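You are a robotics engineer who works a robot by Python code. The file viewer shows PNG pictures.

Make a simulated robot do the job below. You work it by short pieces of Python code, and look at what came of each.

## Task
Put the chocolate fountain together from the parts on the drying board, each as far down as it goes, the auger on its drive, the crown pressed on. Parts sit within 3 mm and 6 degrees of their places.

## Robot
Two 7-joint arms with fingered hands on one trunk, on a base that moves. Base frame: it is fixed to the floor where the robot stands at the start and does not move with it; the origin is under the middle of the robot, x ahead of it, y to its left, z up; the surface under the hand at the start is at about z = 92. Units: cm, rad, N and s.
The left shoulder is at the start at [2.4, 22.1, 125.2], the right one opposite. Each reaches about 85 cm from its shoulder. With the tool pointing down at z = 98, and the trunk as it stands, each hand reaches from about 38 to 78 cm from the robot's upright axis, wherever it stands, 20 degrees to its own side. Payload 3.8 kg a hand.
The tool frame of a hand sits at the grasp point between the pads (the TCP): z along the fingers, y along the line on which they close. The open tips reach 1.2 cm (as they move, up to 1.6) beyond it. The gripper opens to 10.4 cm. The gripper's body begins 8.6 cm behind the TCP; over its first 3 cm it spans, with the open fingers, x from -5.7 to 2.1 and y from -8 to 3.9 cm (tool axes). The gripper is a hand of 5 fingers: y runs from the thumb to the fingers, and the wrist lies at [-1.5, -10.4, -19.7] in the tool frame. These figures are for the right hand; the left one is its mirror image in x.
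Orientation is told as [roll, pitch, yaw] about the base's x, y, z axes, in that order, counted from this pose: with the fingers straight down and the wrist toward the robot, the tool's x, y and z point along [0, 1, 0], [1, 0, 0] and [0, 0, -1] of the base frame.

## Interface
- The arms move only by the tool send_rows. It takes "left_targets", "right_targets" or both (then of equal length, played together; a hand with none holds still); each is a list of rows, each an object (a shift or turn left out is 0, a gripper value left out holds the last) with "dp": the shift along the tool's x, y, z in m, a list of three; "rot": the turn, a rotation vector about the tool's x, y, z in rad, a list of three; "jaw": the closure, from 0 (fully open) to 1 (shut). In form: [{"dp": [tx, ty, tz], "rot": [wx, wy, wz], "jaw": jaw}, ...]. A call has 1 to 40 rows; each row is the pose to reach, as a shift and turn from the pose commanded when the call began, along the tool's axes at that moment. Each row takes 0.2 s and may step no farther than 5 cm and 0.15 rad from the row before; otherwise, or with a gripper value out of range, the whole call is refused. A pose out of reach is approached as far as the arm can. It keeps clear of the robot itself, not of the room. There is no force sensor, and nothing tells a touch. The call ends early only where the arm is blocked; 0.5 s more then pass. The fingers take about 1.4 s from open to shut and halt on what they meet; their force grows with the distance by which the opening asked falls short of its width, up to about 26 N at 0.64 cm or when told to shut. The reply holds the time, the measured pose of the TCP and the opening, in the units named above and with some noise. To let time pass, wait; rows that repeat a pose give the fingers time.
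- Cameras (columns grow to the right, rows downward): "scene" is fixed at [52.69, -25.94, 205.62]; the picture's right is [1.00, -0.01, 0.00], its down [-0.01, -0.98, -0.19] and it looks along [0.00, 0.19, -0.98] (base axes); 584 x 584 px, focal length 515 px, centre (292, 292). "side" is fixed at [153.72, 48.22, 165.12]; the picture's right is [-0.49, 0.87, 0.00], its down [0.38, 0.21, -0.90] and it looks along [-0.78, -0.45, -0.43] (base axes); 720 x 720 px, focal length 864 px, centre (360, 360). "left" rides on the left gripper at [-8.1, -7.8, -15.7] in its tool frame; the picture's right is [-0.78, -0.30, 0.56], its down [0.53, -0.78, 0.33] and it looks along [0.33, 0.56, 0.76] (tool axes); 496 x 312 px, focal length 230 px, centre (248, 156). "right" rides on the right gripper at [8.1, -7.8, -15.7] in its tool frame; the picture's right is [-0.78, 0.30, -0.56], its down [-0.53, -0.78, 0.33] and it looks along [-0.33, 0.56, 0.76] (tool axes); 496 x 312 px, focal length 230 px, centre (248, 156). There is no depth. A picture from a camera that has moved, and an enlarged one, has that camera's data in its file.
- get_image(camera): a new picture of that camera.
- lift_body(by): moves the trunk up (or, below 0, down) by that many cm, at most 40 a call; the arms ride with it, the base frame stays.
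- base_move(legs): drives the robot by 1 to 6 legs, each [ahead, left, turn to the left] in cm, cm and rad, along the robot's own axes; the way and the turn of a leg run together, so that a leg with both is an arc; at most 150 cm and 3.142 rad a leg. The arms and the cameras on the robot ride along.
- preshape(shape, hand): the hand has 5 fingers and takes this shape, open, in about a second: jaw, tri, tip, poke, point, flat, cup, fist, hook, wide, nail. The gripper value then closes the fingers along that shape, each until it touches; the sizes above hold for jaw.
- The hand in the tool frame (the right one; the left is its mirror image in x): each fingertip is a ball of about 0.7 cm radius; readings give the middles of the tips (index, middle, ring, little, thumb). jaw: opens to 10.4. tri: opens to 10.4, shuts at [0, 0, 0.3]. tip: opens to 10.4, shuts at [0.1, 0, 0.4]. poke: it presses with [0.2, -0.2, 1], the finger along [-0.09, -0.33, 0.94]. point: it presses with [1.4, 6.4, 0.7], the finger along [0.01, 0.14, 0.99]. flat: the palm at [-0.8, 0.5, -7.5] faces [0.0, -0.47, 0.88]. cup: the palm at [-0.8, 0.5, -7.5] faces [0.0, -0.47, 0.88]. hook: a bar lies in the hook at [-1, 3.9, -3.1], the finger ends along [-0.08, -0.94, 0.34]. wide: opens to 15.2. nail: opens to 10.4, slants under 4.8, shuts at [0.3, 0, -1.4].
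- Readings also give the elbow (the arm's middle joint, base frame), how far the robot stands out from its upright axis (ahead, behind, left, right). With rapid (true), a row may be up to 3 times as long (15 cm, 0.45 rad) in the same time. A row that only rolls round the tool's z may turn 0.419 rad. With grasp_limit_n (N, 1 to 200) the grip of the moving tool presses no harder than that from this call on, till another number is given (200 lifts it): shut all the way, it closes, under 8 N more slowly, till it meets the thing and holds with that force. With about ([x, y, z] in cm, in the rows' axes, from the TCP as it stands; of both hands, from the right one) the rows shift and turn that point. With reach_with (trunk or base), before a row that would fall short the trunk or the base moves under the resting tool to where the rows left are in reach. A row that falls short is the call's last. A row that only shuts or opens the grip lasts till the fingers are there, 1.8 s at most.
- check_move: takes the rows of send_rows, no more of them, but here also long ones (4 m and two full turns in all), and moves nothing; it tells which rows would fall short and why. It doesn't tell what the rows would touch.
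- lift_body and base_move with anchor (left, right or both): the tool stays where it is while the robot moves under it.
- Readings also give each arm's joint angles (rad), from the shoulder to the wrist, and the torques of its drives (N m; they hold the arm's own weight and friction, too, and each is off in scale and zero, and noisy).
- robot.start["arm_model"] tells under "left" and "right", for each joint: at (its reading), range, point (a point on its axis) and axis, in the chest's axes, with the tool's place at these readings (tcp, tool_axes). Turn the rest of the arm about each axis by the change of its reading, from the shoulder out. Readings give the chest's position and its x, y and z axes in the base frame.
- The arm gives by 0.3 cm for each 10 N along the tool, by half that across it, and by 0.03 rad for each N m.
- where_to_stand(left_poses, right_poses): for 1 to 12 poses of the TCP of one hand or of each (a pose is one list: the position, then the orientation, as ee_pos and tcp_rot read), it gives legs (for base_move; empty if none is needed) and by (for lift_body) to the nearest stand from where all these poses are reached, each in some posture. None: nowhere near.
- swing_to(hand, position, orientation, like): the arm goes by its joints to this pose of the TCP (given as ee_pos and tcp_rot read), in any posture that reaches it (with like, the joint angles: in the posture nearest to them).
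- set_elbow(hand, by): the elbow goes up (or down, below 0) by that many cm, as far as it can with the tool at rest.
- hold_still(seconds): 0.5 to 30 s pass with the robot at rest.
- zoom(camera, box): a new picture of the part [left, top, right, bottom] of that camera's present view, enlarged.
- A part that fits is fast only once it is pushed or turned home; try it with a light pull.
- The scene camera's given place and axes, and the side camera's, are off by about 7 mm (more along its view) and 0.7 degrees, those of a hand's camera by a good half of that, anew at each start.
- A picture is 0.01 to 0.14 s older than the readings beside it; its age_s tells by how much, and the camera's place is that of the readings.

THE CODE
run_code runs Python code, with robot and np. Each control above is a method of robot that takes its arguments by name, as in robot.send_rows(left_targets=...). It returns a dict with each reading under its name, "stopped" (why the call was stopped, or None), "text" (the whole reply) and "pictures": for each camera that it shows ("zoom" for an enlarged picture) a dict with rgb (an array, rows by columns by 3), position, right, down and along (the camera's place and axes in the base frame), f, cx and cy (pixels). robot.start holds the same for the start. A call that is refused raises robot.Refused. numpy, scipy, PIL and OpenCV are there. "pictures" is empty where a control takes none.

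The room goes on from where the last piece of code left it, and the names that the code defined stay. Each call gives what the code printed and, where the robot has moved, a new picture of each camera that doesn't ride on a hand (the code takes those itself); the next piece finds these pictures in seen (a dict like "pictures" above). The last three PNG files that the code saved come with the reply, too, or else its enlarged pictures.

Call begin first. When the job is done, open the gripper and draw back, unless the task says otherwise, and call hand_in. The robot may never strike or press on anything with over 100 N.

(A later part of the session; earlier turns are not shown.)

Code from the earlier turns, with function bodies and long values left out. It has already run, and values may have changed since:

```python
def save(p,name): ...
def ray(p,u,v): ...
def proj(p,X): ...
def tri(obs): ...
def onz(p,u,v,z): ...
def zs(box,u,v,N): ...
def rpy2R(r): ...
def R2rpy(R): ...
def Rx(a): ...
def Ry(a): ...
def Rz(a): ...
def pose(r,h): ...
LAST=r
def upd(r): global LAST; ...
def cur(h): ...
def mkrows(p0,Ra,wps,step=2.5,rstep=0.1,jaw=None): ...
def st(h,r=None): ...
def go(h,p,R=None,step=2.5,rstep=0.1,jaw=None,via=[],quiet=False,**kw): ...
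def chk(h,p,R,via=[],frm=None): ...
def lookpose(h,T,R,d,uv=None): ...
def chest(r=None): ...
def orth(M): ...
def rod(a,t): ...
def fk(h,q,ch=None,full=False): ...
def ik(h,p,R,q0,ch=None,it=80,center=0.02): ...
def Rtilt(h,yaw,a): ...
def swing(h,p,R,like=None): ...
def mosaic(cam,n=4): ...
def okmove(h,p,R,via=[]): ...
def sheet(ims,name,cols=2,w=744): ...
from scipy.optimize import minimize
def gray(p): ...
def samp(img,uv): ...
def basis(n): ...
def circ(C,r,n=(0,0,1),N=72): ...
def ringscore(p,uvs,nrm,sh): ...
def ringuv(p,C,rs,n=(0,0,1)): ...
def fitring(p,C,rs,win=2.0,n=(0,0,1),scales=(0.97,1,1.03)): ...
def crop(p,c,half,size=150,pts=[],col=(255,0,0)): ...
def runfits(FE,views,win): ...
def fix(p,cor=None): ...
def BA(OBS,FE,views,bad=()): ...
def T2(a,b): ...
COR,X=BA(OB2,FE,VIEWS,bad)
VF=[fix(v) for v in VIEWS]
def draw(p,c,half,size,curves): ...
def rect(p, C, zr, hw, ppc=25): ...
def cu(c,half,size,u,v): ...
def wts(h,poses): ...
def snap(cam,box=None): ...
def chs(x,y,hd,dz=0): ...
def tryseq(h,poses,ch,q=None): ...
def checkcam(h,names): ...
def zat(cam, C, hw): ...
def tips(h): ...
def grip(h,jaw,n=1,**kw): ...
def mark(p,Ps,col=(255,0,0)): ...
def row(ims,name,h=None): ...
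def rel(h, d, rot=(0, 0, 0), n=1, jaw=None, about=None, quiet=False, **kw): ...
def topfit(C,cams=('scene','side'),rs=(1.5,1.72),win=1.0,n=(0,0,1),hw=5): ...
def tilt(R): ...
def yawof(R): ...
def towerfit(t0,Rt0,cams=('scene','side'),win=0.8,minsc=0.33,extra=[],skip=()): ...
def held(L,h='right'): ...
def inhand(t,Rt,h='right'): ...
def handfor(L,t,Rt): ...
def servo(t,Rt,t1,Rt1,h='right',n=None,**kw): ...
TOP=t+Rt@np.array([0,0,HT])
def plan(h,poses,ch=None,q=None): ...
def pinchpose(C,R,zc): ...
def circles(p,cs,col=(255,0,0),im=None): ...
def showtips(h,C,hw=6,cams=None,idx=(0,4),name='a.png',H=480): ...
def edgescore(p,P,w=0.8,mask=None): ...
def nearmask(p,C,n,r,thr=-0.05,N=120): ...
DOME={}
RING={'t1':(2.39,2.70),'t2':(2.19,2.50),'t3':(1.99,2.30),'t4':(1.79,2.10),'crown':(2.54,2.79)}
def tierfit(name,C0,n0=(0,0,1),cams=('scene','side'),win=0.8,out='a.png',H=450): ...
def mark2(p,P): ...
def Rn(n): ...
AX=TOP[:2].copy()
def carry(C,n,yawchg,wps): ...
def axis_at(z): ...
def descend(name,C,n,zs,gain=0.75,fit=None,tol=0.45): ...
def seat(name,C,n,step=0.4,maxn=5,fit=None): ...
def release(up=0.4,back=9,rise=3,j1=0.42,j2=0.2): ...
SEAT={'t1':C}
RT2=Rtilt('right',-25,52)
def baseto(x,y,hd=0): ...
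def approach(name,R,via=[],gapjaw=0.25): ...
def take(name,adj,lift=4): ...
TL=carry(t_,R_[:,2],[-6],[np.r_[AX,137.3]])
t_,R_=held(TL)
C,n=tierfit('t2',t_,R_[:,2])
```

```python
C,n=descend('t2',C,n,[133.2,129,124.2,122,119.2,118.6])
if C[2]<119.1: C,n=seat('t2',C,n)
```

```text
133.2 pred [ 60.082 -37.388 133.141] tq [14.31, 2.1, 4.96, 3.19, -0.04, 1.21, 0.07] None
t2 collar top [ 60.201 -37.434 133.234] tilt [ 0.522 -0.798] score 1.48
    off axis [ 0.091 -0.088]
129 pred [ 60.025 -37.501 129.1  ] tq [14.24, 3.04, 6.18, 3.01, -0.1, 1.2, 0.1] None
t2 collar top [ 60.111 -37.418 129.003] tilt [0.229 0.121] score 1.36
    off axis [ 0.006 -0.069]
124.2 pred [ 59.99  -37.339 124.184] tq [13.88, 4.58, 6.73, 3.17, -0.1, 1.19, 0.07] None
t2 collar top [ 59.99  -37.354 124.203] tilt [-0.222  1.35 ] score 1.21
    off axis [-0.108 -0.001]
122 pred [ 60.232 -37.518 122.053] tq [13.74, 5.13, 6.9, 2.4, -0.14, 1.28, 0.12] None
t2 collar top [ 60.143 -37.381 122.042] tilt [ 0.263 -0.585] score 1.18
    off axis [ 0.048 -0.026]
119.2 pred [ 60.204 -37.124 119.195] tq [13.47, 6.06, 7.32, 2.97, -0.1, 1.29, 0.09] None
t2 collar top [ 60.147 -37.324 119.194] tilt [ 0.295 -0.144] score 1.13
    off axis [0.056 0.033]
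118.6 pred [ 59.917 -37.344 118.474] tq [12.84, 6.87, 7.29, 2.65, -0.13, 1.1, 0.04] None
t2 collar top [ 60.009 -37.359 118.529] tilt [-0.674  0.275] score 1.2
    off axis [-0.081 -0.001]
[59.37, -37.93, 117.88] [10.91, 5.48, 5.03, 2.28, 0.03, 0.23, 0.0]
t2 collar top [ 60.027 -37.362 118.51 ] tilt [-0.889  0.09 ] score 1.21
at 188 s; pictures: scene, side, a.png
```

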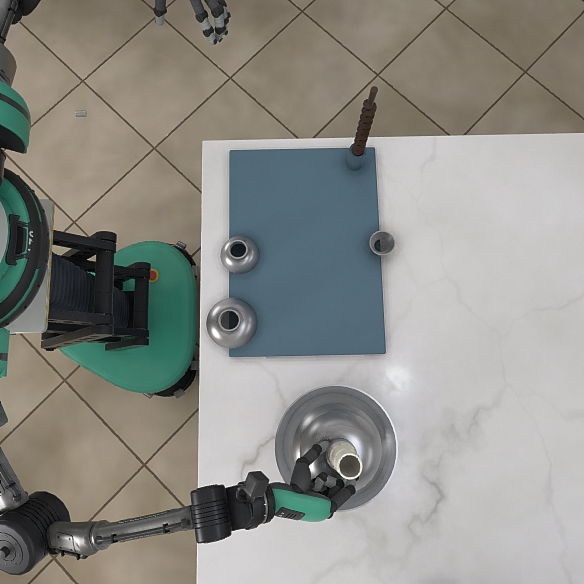

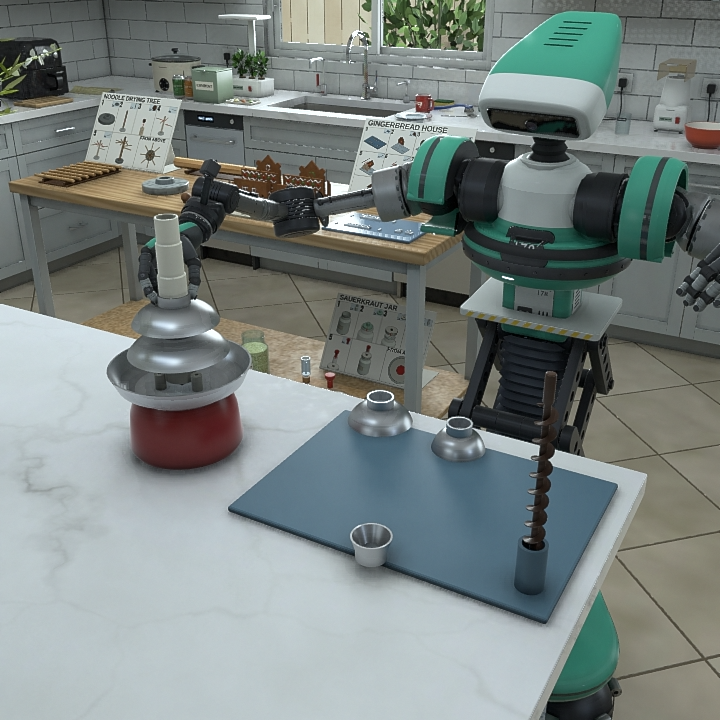

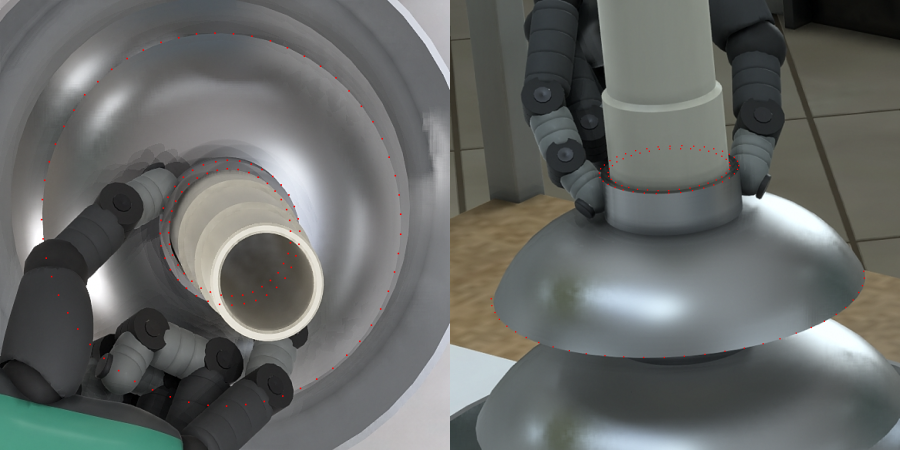

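```python
release(j1=0.45)
C,n=tierfit('t2',C,n);SEAT['t2']=C
go('right',[47,-42,122],Rtilt('right',-30,52))
baseto(-14,4)
RT3=Rtilt('right',-20,52)
approach('t3',RT3,via=[(np.array([38,-20,114.]),RT3)])
```

```text
gap 5.75 tips [[-0.03, 3.6, 0.42], [-0.84, -0.38, -4.61], [-2.51, -0.72, -5.58], [-3.59, -0.73, -6.24], [-0.07, -3.72, 0.3]] None
gap 8.19 tips [[0.05, 4.88, 0.44], [-0.84, -0.38, -4.61], [-2.47, -0.7, -5.59], [-3.59, -0.73, -6.24], [0.07, -4.97, 0.37]] None
right pos [53.42, -44.77, 121.11] rpy [0.92, 0.006, -0.722] gap 8.24 q [0.789, 1.452, -0.431, 1.627, 1.466, -0.817, 1.178] elb [3.4, -51.02, 122.14] stopped None
t2 collar top [ 60.064 -37.278 118.49 ] tilt [-0.421  1.173] score 1.21
right pos [46.95, -42.07, 121.78] rpy [0.91, -0.006, -0.528] gap 8.24 q [0.761, 1.792, -0.579, 1.777, 2.044, -0.632, 0.81] elb [-3.37, -51.03, 128.81] stopped None
  err [-0.05 -0.07 -0.22] 0.0078
base [-13.78, 4.05, 0.007] None
right pos [39.31, -12.86, 105.28] rpy [0.907, -0.003, -0.35] gap 7.65 q [0.536, 1.182, -0.59, 2.105, 0.855, -0.672, 1.567] elb [-2.64, -44.71, 113.62] stopped None
  err [ 0.204 -0.056  0.115] 0.0032
right pos [38.9, -12.81, 97.4] rpy [0.905, 0.006, -0.344] gap 7.65 q [0.4, 1.114, -0.634, 2.011, 0.707, -0.529, 1.566] elb [-3.39, -43.35, 110.82] stopped None
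  err [-0.206 -0.006 -0.065] 0.0083
gap 5.46 tips [[0.03, 3.48, 0.42], [-0.84, -0.38, -4.61], [-2.47, -0.7, -5.59], [-3.57, -0.83, -6.18], [-0.01, -3.61, 0.35]] None
[-0.249  0.048 -0.324]
at 204 s; pictures: scene, side, a.png
```

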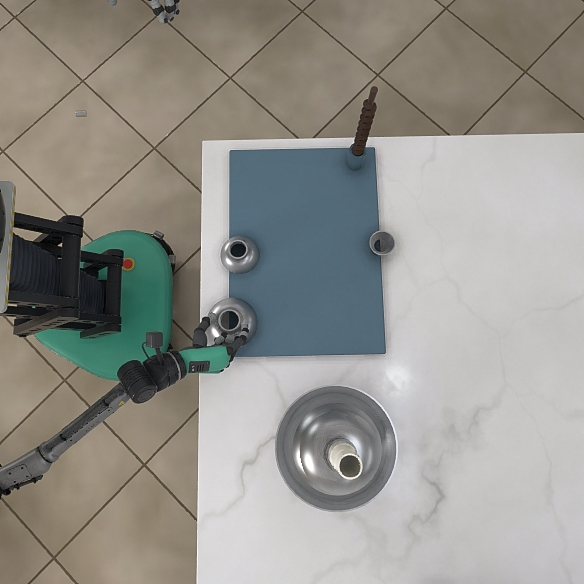

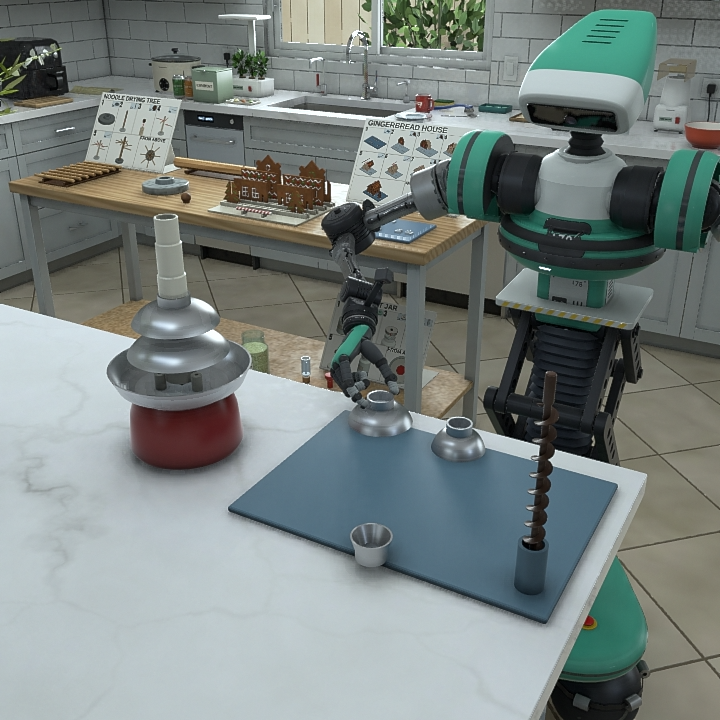

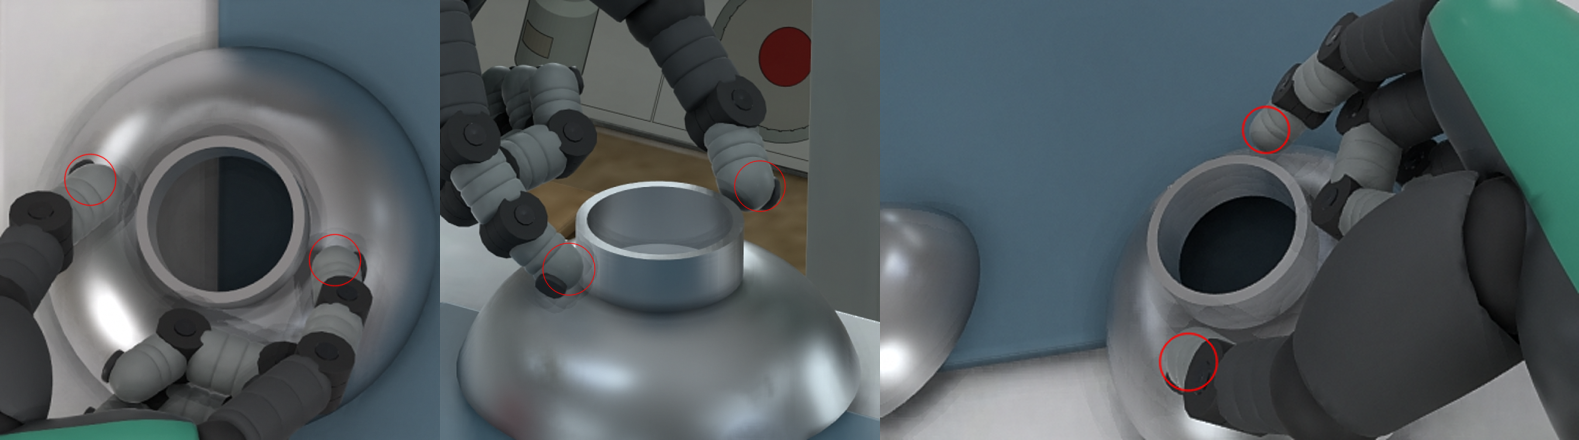

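```python
C,n=take('t3',[0.2,0.08,-0.38])
```

```text
right pos [39.28, -13.0, 97.17] rpy [0.905, 0.006, -0.344] gap 5.5 q [0.401, 1.107, -0.637, 2.002, 0.702, -0.525, 1.56] elb [-3.53, -43.04, 110.72] stopped None
[ 0.121 -0.142 -0.584]
gap 5.05 tips [[-0.02, 3.28, 0.4], [-0.84, -0.38, -4.61], [-2.47, -0.7, -5.59], [-3.6, -0.79, -6.13], [-0.02, -3.41, 0.26]] None
gap 3.72 tips [[-0.19, 2.59, 0.47], [-0.92, -0.39, -5.6], [-2.53, -0.71, -6.32], [-3.57, -0.69, -6.81], [-0.01, -2.72, 0.3]] None
right pos [39.19, -12.76, 101.1] rpy [0.905, 0.006, -0.344] gap 3.69 q [0.457, 1.147, -0.606, 2.061, 0.784, -0.602, 1.557] elb [-2.99, -43.79, 112.23] stopped None
[[-0.19, 2.59, 0.47], [-0.83, -0.27, -5.85], [-2.45, -0.61, -6.49], [-3.7, -0.66, -7.03], [-0.01, -2.72, 0.3]] 3.69
t3 collar top [ 39.265 -12.614 101.51 ] tilt [-0.086  0.569] score 1.64
at 210 s; pictures: scene, side, a.png
```

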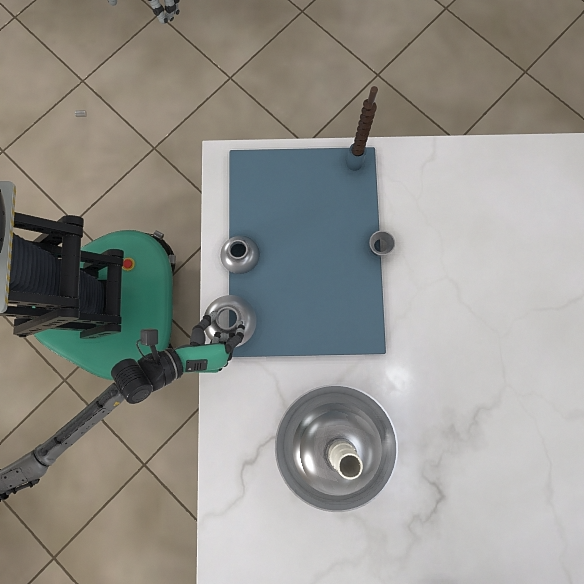

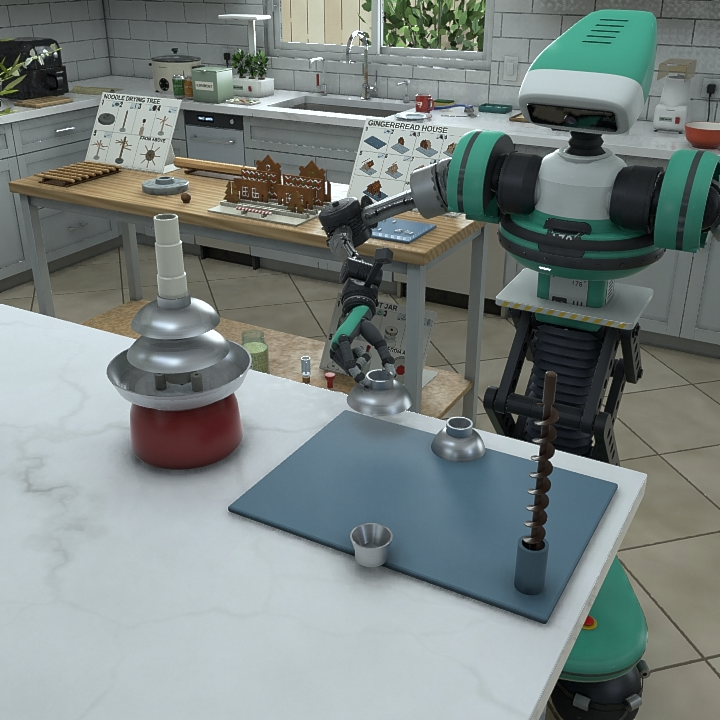

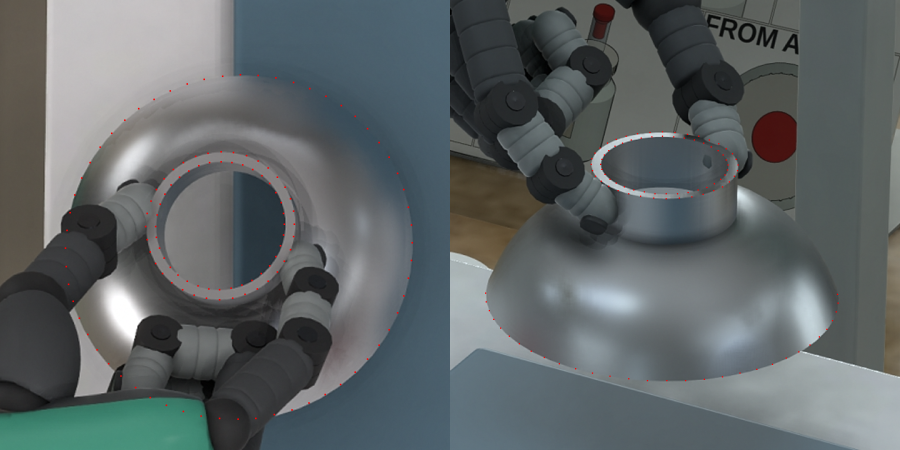

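```python
TL=carry(C,n,[0,-12],[np.r_[C[:2],110],np.array([44,-14,137.5])])
baseto(-5,0)
t_,R_=held(TL);print(t_)
TL=carry(t_,R_[:,2],[-9],[np.r_[AX-[0.15,-0.1],137.3]])
t_,R_=held(TL);print(t_,LAST['right_fingertips'])
C,n=tierfit('t3',t_,R_[:,2])
```

```text
right pos [39.43, -12.97, 109.84] rpy [0.914, 0.007, -0.348] gap 3.69 q [0.634, 1.201, -0.564, 2.122, 0.981, -0.757, 1.534] elb [-1.54, -44.41, 114.88] stopped None
  err [ 0.231 -0.214  0.282] 0.0055
right pos [43.4, -14.29, 136.7] rpy [0.916, 0.011, -0.549] gap 3.61 q [1.457, 0.81, -0.581, 1.756, 1.056, -1.499, 1.546] elb [10.57, -37.73, 122.53] stopped None
  err [-0.507 -0.165 -0.358] 0.0049
base [-5.49, 0.3, 0.012] None
[ 52.333 -18.307 137.112]
right pos [59.89, -37.04, 136.84] rpy [0.915, 0.012, -0.709] gap 3.61 q [1.545, 0.867, -0.56, 1.237, 1.059, -1.36, 1.157] elb [18.21, -43.17, 124.42] stopped None
  err [ 0.045  0.317 -0.018] 0.0017
[ 60.051 -36.942 137.412] [[0.09, 2.53, 0.38], [-0.83, -0.27, -5.85], [-2.49, -0.4, -6.51], [-3.7, -0.66, -7.03], [0.11, -2.74, 0.3]]
t3 collar top [ 60.338 -36.696 137.503] tilt [-0.143 -0.952] score 1.37
at 220 s; pictures: scene, side, a.png
```

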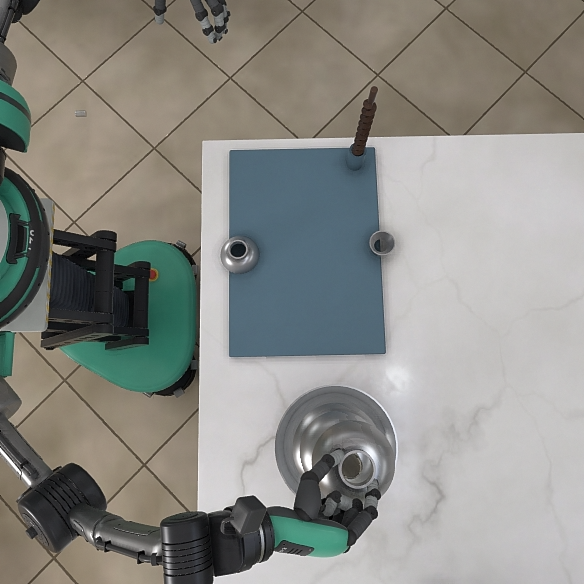

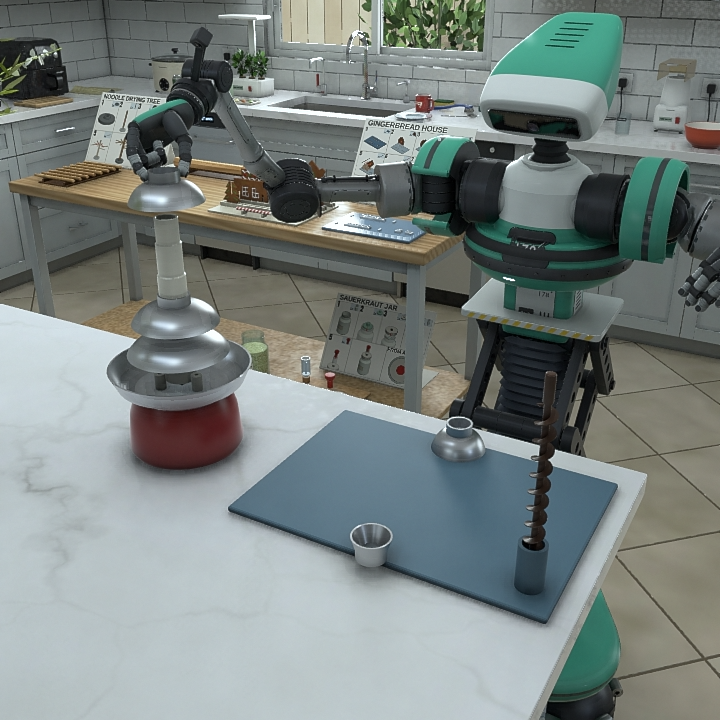

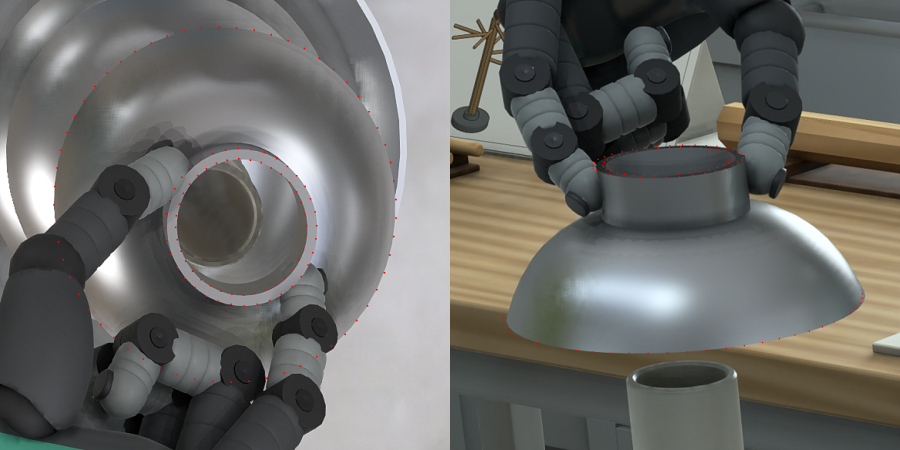

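```python
C,n=descend('t3',C,n,[135,133.0],tol=0.35)
if np.linalg.norm(C[:2]-AX)>0.17: C,n=descend('t3',C,n,[132.8],tol=0.35)
if np.linalg.norm(C[:2]-AX)<0.2:
    C,n=descend('t3',C,n,[131.3,129,127,124.2,123.6])
    if C[2]<124.1: C,n=seat('t3',C,n)
```

```text
135 pred [ 59.95  -37.279 134.947] tq [15.05, 1.04, 4.7, 3.2, -0.07, 1.25, 0.09] None
t3 collar top [ 60.07  -37.348 135.047] tilt [-0.224  0.14 ] score 1.41
    off axis [-0.042 -0.004]
133.0 pred [ 60.24  -37.388 133.057] tq [15.24, 1.66, 5.2, 3.6, -0.08, 1.26, 0.08] None
t3 collar top [ 60.151 -37.286 133.06 ] tilt [-0.13   0.254] score 1.39
    off axis [0.042 0.06 ]
131.3 pred [ 59.921 -37.376 131.4  ] tq [14.29, 2.95, 5.62, 3.31, -0.04, 1.24, 0.09] None
t3 collar top [ 60.023 -37.41  131.254] tilt [-0.238  0.152] score 1.52
    off axis [-0.084 -0.063]
129 pred [ 60.073 -37.29  128.904] tq [14.35, 3.44, 5.76, 3.66, -0.04, 1.22, 0.12] None
t3 collar top [ 60.001 -37.295 128.936] tilt [0.028 0.342] score 1.27
    off axis [-0.103  0.054]
127 pred [ 60.221 -37.425 126.856] tq [14.23, 4.33, 5.98, 3.27, -0.13, 1.26, 0.1] None
t3 collar top [ 60.123 -37.358 126.955] tilt [-0.088  0.436] score 1.18
    off axis [ 0.021 -0.007]
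124.2 pred [ 59.973 -37.358 124.355] tq [13.86, 5.15, 6.52, 2.82, -0.14, 1.23, 0.08] None
t3 collar top [ 60.118 -37.396 124.27 ] tilt [-0.161  0.288] score 1.08
    off axis [ 0.02  -0.043]
123.6 pred [ 60.158 -37.346 123.63 ] tq [13.65, 5.5, 6.15, 3.18, -0.14, 1.23, 0.11] None
t3 collar top [ 60.154 -37.355 123.633] tilt [ 0.274 -0.071] score 1.1
    off axis [ 0.057 -0.002]
[59.74, -37.74, 122.83] [11.24, 5.0, 4.83, 2.41, -0.12, 0.47, -0.05]
t3 collar top [ 60.098 -37.355 123.514] tilt [ 0.156 -0.117] score 1.1
[59.57, -37.75, 122.9] [9.22, 4.51, 2.86, 2.19, 0.07, -0.37, -0.21]
t3 collar top [ 60.052 -37.342 123.503] tilt [-0.224 -0.183] score 1.1
at 237 s; pictures: scene, side, a.png
```

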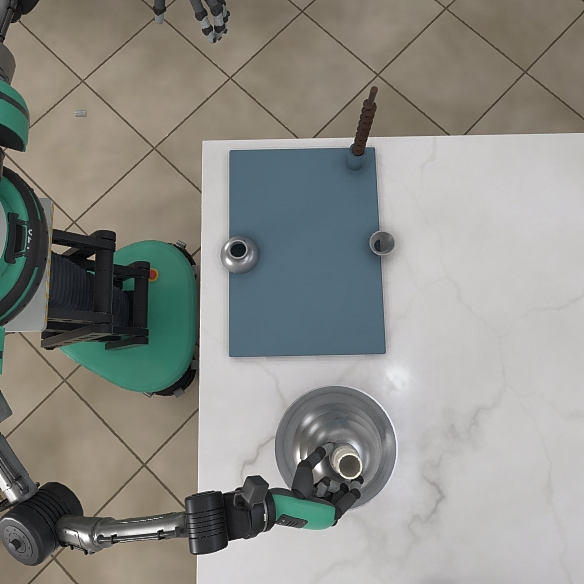

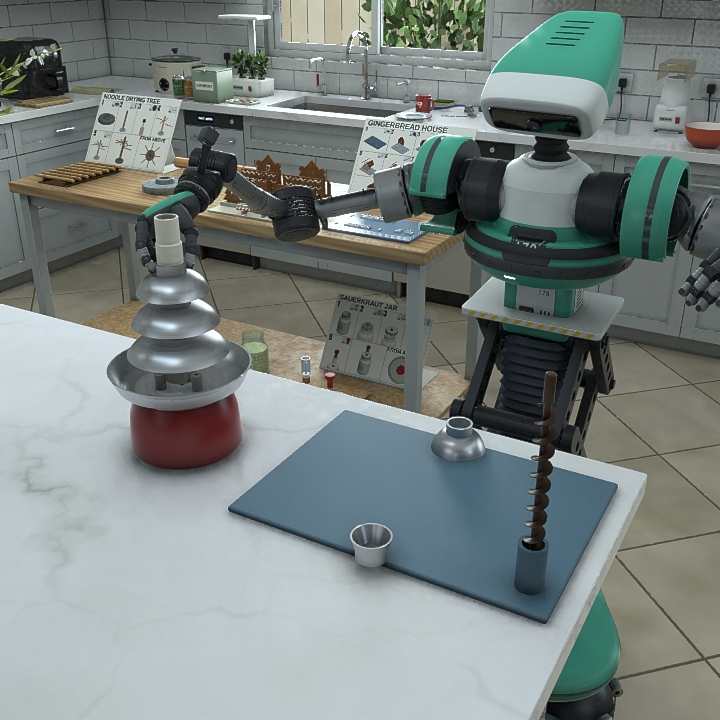

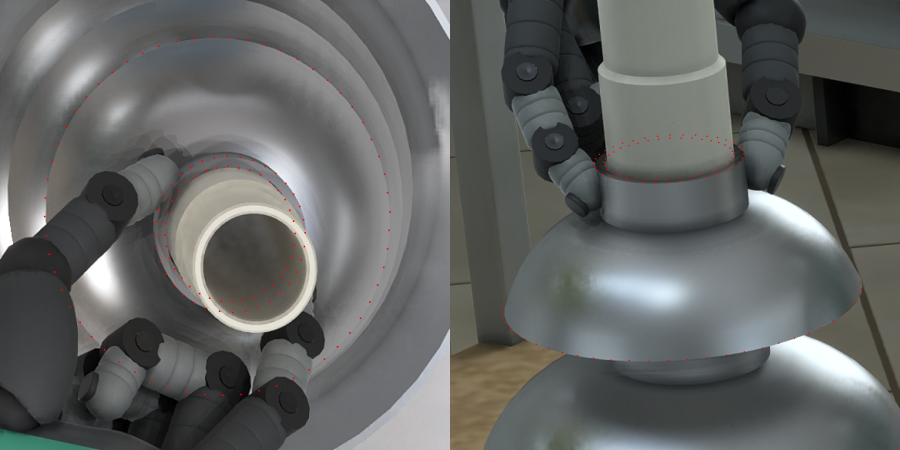

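```python
release(up=0.7,j1=0.48)
C,n=tierfit('t3',C,n);SEAT['t3']=C
go('right',[47,-42,126],Rtilt('right',-30,52))
baseto(-11,10)
RT4=Rtilt('right',-25,52)
approach('t4',RT4,via=[(np.array([41,-12,116.]),RT4)],gapjaw=0.3)
```

```text
gap 5.45 tips [[-0.01, 3.38, 0.41], [-0.95, -0.47, -4.76], [-2.48, -0.56, -5.76], [-3.69, -0.83, -6.25], [0.01, -3.46, 0.33]] None
gap 8.34 tips [[0.02, 4.8, 0.42], [-0.95, -0.47, -4.76], [-2.47, -0.67, -5.46], [-3.69, -0.79, -6.24], [0.0, -4.94, 0.38]] None
right pos [53.73, -44.67, 126.02] rpy [0.904, -0.002, -0.711] gap 8.35 q [0.941, 1.29, -0.332, 1.545, 1.356, -1.073, 1.119] elb [6.76, -50.05, 120.41] stopped None
t3 collar top [ 60.038 -37.325 123.519] tilt [-0.897  0.38 ] score 1.13
right pos [46.97, -41.87, 126.04] rpy [0.911, 0.003, -0.521] gap 8.35 q [0.677, 1.749, -0.353, 1.712, 2.004, -0.784, 0.862] elb [-2.12, -51.0, 128.24] stopped None
  err [-0.03  0.13  0.04] 0.0052
base [-10.44, 9.93, 0.004] None
right pos [40.68, 2.72, 105.34] rpy [0.908, -0.003, -0.437] gap 6.99 q [0.541, 0.81, -0.637, 2.229, 0.41, -1.065, 1.782] elb [4.52, -32.22, 105.39] stopped None
  err [-0.161  0.207  0.175] 0.0031
right pos [40.89, 2.56, 97.49] rpy [0.903, 0.003, -0.436] gap 6.99 q [0.407, 0.796, -0.691, 2.122, 0.257, -0.878, 1.812] elb [2.38, -31.89, 103.61] stopped None
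  err [0.049 0.047 0.025] 0.0055
gap 5.21 tips [[-0.02, 3.29, 0.39], [-0.95, -0.47, -4.76], [-2.47, -0.67, -5.46], [-3.58, -0.83, -6.17], [0.06, -3.33, 0.33]] None
[ 0.058  0.053 -0.314]
at 253 s; pictures: scene, side, a.png
```

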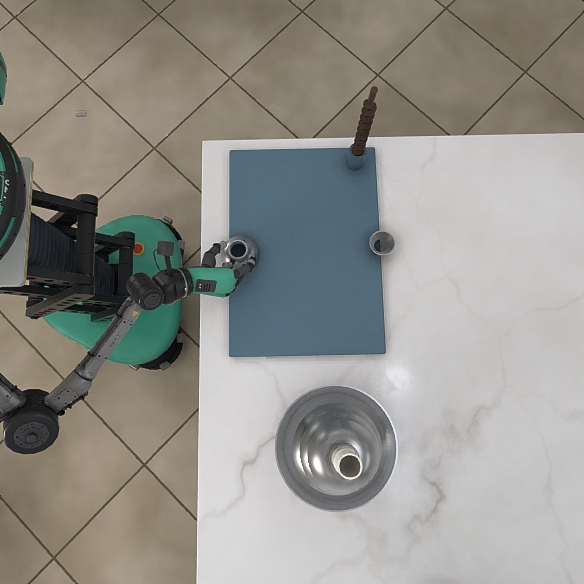

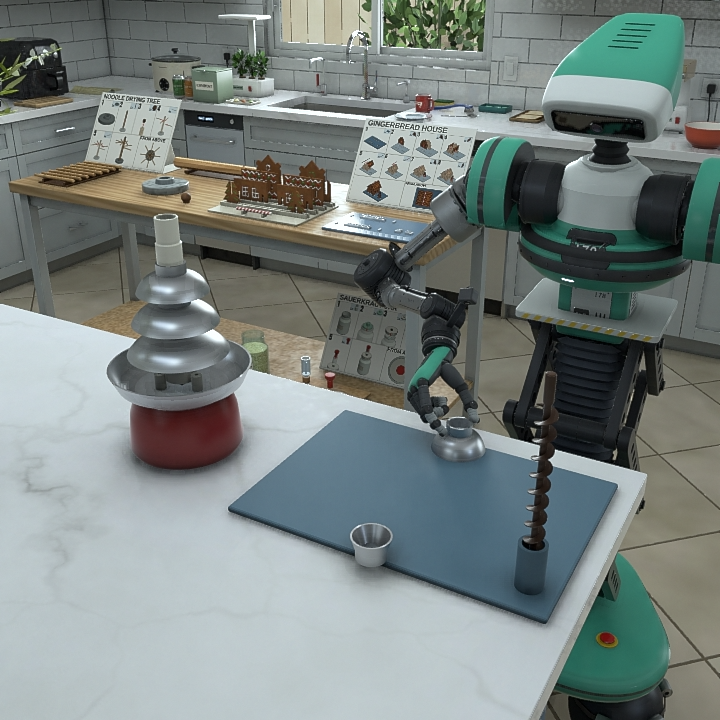

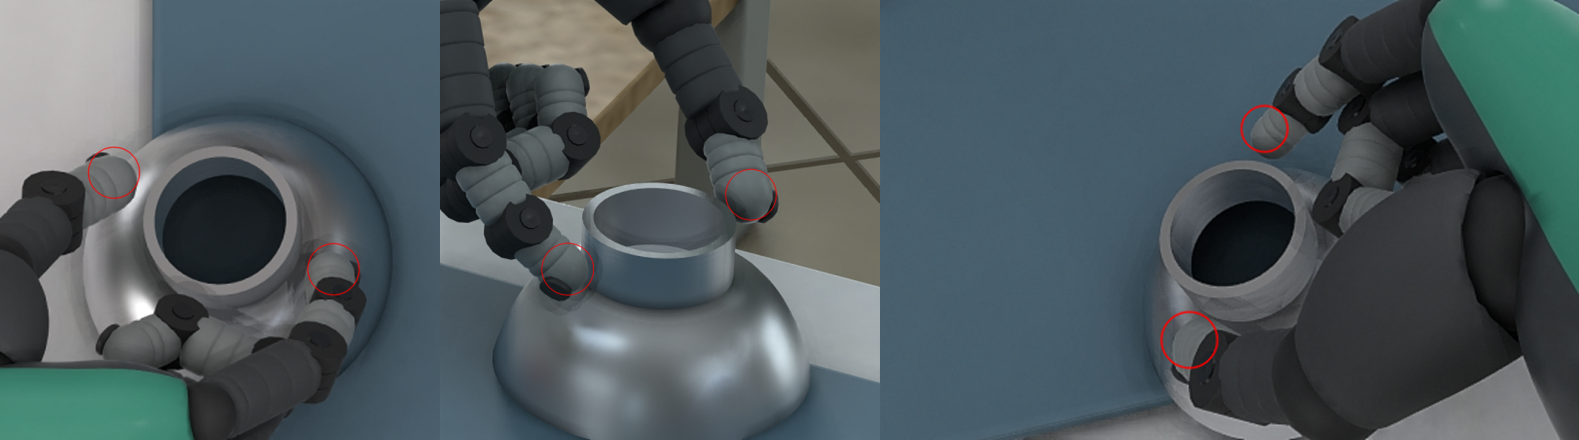

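```python
def take(name,adj,lift=4,F=14):
    rel('right',adj,n=2);T=tips('right');print(T[[0,4]].mean(0)-X[name])
    grip('right',1-(2*RING[name][1]+0.45)/10.4,2);grip('right',1.0,3,grasp_limit_n=F)
    L=inhand(X[name],np.eye(3));rel('right',[0,0,lift],n=int(lift/0.7)+1);upd(robot.hold_still(seconds=1));print(LAST['right_fingertips'],LAST['right_finger_gap'])
    return tierfit(name,held(L)[0])
C,n=take('t4',[0,0.03,-0.36])
if C[2]>101 and np.degrees(np.linalg.norm(n[:2]))<4:
    TL=carry(C,n,[0,-10],[np.r_[C[:2],110],np.array([47,-8,137.5])])
    baseto(-5,0)
    t_,R_=held(TL);print(t_)
    TL=carry(t_,R_[:,2],[-6],[np.r_[AX-[0.15,0],137.3]])
    t_,R_=held(TL);print(t_,LAST['right_fingertips'])
    C,n=tierfit('t4',t_,R_[:,2])
```

```text
right pos [40.99, 2.47, 97.08] rpy [0.903, 0.003, -0.436] gap 5.21 q [0.403, 0.794, -0.693, 2.115, 0.251, -0.873, 1.812] elb [2.06, -31.33, 103.59] stopped None
[ 0.138 -0.017 -0.704]
gap 4.64 tips [[-0.04, 3.11, 0.4], [-0.95, -0.47, -4.76], [-2.47, -0.67, -5.46], [-3.58, -0.83, -6.17], [-0.04, -3.2, 0.33]] None
gap 3.63 tips [[-0.05, 2.51, 0.44], [-0.88, -0.34, -5.52], [-2.52, -0.76, -6.34], [-3.54, -0.7, -6.75], [0.1, -2.59, 0.29]] None
right pos [40.82, 2.63, 101.0] rpy [0.901, 0.003, -0.436] gap 3.63 q [0.464, 0.803, -0.66, 2.175, 0.335, -0.967, 1.789] elb [3.33, -32.15, 104.65] stopped None
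[[-0.05, 2.51, 0.44], [-0.97, -0.2, -5.82], [-2.48, -0.56, -6.49], [-3.74, -0.54, -6.99], [0.1, -2.59, 0.29]] 3.63
t4 collar top [ 41.052   2.745 101.53 ] tilt [ 0.11  -0.039] score 1.36
right pos [40.91, 2.48, 109.32] rpy [0.901, 0.003, -0.436] gap 3.63 q [0.639, 0.801, -0.602, 2.244, 0.518, -1.166, 1.759] elb [6.58, -32.15, 106.82] stopped None
  err [ 0.089 -0.14  -0.139] 0.003
right pos [46.7, -8.29, 137.1] rpy [0.904, 0.002, -0.609] gap 3.62 q [1.415, 0.681, -0.466, 1.766, 0.892, -1.642, 1.539] elb [16.29, -29.55, 121.02] stopped None
  err [-0.051 -0.207  0.141] 0.002
base [-4.87, -0.23, 0.014] None
[ 52.408 -17.979 137.641]
right pos [59.64, -37.62, 136.99] rpy [0.901, 0.003, -0.711] gap 3.62 q [1.475, 0.778, -0.368, 1.25, 0.916, -1.452, 1.1] elb [20.19, -41.83, 122.93] stopped None
  err [-0.06  -0.215  0.231] 0.0041
[ 59.888 -37.564 137.49 ] [[-0.05, 2.51, 0.44], [-0.97, -0.2, -5.82], [-2.48, -0.56, -6.49], [-3.74, -0.54, -6.99], [-0.11, -2.47, 0.3]]
t4 collar top [ 60.12  -37.169 137.473] tilt [0.047 0.043] score 1.29
at 270 s; pictures: scene, side, a.png
```

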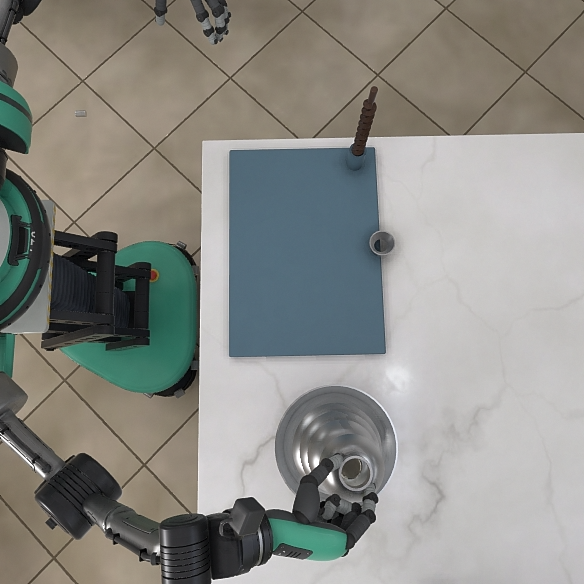

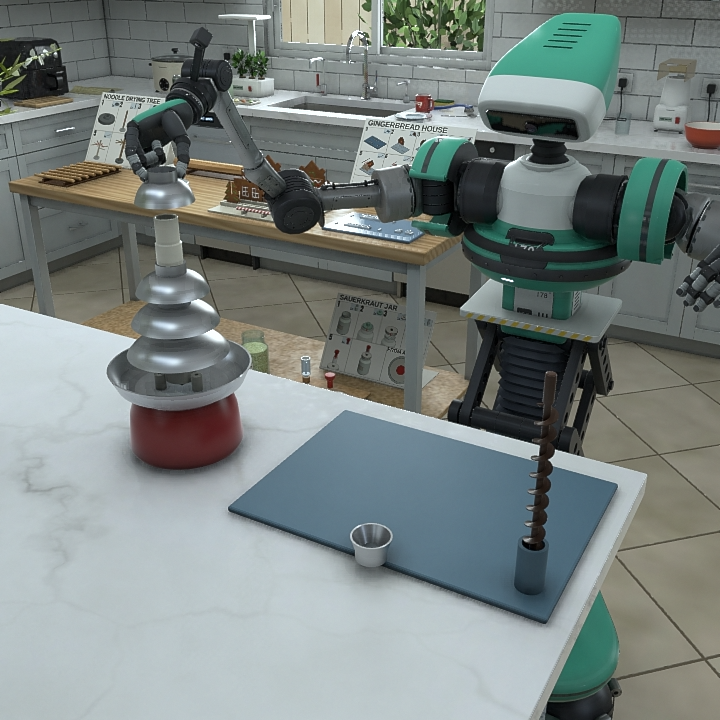

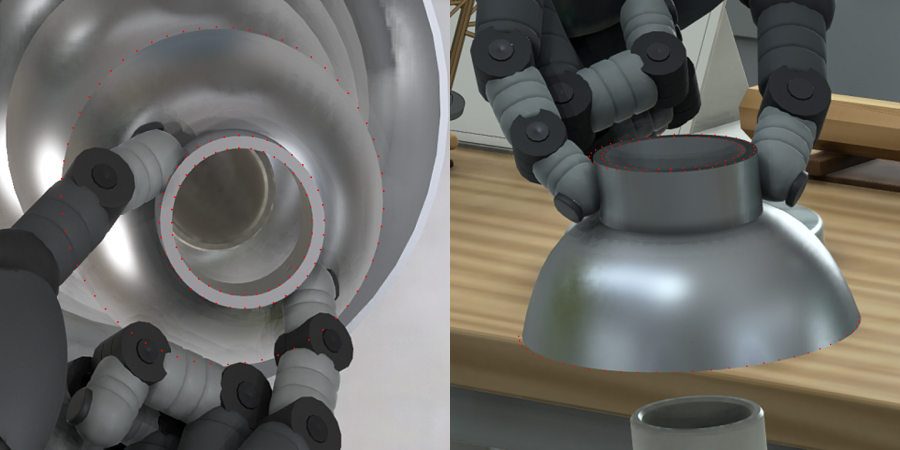

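```python
print('tower top now',topfit(TOP,win=0.4)[0])
C,n=descend('t4',C,n,[134.5,133.0],tol=0.35)
for i in range(3):
    if np.linalg.norm(C[:2]-AX)>0.09: C,n=descend('t4',C,n,[132.8],gain=0.6,tol=0.35)
if np.linalg.norm(C[:2]-AX)<0.15:
    C,n=descend('t4',C,n,[132.0,130.8,129.2,128.6])
    if C[2]<129.1: C,n=seat('t4',C,n)
```

```text
tower top now (array([ 60.112, -37.321, 130.533]), array([0.044, 0.044]))
134.5 pred [ 60.23  -37.079 134.263] tq [15.14, 1.68, 3.52, 4.03, 0.02, 1.16, 0.04] None
t4 collar top [ 60.15  -37.21  134.417] tilt [0.22  0.451] score 1.34
    off axis [0.039 0.135]
133.0 pred [ 60.15  -37.42  132.947] tq [14.61, 2.66, 4.15, 3.73, 0.02, 1.22, 0.09] None
t4 collar top [ 60.161 -37.419 133.037] tilt [0.534 0.65 ] score 1.38
    off axis [ 0.051 -0.073]
132.0 pred [ 60.263 -37.344 132.143] tq [15.03, 3.35, 4.22, 3.84, -0.04, 1.23, 0.04] None
t4 collar top [ 60.147 -37.312 132.041] tilt [-0.404  0.01 ] score 1.45
    off axis [0.039 0.035]
130.8 pred [ 60.017 -37.282 130.841] tq [14.86, 3.41, 4.6, 3.97, 0.04, 1.24, 0.07] None
t4 collar top [ 60.04  -37.343 130.743] tilt [-0.287  0.077] score 1.49
    off axis [-0.066  0.004]
129.2 pred [ 60.09  -37.393 129.153] tq [14.56, 3.86, 5.11, 3.86, 0.06, 1.24, 0.1] None
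ring rays differ [0.174 0.174]
t4 collar top [ 60.216 -37.374 129.504] tilt [5.896 5.603] score 0.89
    off axis [ 0.111 -0.025]
HALT
at 279 s; pictures: scene, side, a.png
```

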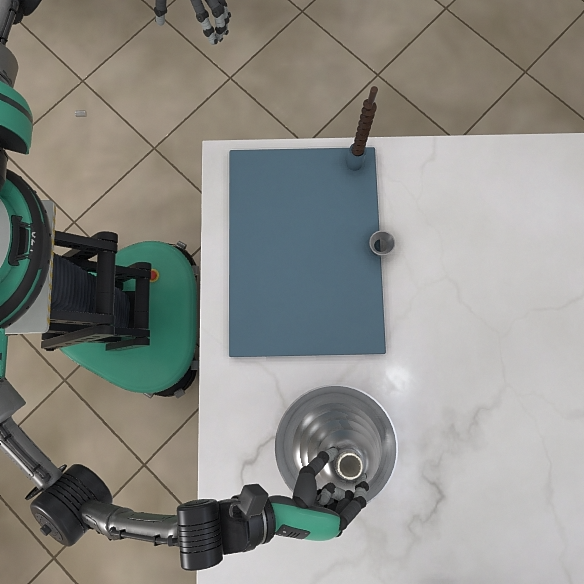

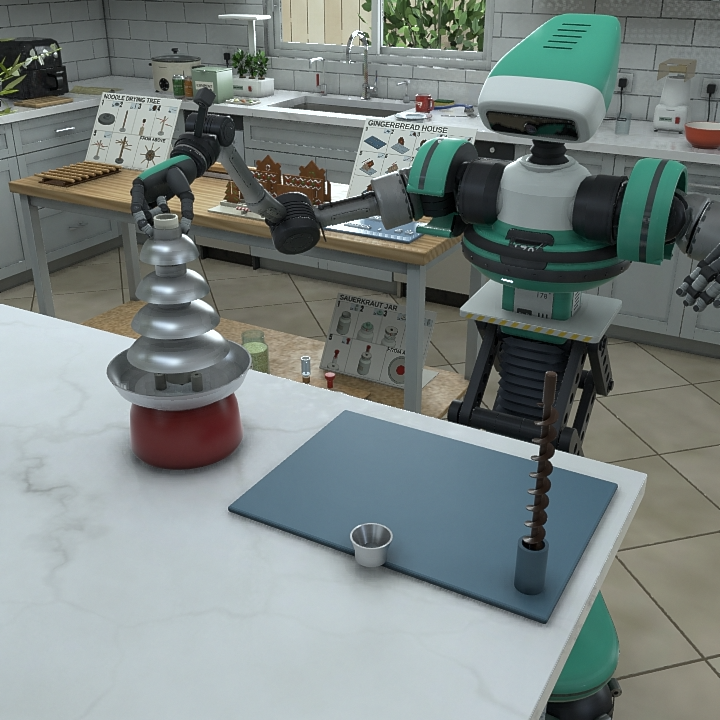

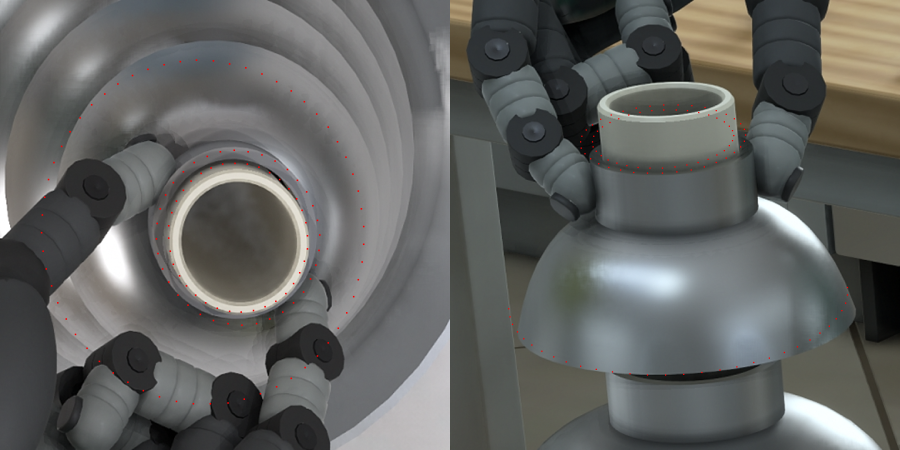

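```python
def localfit(name,C0,n0=(0,0,1),cams=('scene','side'),out='a.png',H=450,zr=0.5):
    rs=RING[name];rb,hb=DOME[name];n0=np.array([0,0,1.]);C0=np.r_[axis_at(C0[2]),C0[2]]
    pics=[zat(c,C0-n0*2,rb+1.5) for c in cams]
    masks=[nearmask(p,C0-n0*hb,n0,rb) for p in pics];mr=[nearmask(p,C0,n0,rs[1]) for p in pics]
    def par(x):
        n=n0+np.r_[x[3:5]*0.15,0];return C0+x[:3],n/np.linalg.norm(n)
    def f(x,w):
        C,n=par(x);s=0
        for p,m,m2 in zip(pics,masks,mr):
            s+=0.5*sum(edgescore(p,circ(C,r,n,120),w,m2) for r in rs)+edgescore(p,circ(C-n*hb,rb,n,120),w,m)
        return -s
    g=[np.array([0,0,z,a,b]) for z in np.arange(-zr,zr+.01,0.05) for a in np.arange(-0.24,0.25,0.08) for b in np.arange(-0.24,0.25,0.08)]
    x=min(g,key=lambda x:f(x,3.0))
    for w,sz in((2,0.05),(1.0,0.03)):
        o=minimize(f,x,args=(w,),method='Nelder-Mead',options=dict(initial_simplex=np.vstack([x,x+np.eye(5)*sz]),xatol=0.002,fatol=1e-5));x=o.x
    C,n=par(x);print(name,'collar top',C,'tilt',np.degrees(n[:2]),'score',round(-o.fun,2))
    if out: row([mark2(p,np.vstack([circ(C,rs[1],n,120)[m2][::3],circ(C-n*hb,rb,n,120)[m][::2]])) for p,m,m2 in zip(pics,masks,mr)],out,H)
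    return C,n
C,n=localfit('t4',np.r_[AX,129.15])
C,n=seat('t4',C,n,fit=localfit)
```

```text
t4 collar top [ 60.056 -37.285 129.122] tilt [-0.612 -0.068] score 1.26
[59.79, -37.59, 128.29] [14.43, 4.15, 4.99, 4.12, 0.09, 1.29, 0.1]
t4 collar top [ 60.174 -37.277 128.843] tilt [ 0.382 -0.076] score 1.27
[59.8, -37.68, 127.74] [14.15, 3.92, 4.74, 3.32, -0.02, 1.12, 0.06]
t4 collar top [ 60.109 -37.295 128.469] tilt [0.026 0.785] score 1.16
[59.6, -37.54, 127.69] [11.41, 4.23, 3.03, 3.2, 0.09, 0.26, -0.11]
t4 collar top [ 60.086 -37.262 128.461] tilt [-0.119  0.734] score 1.18
at 282 s; pictures: scene, side, a.png
```

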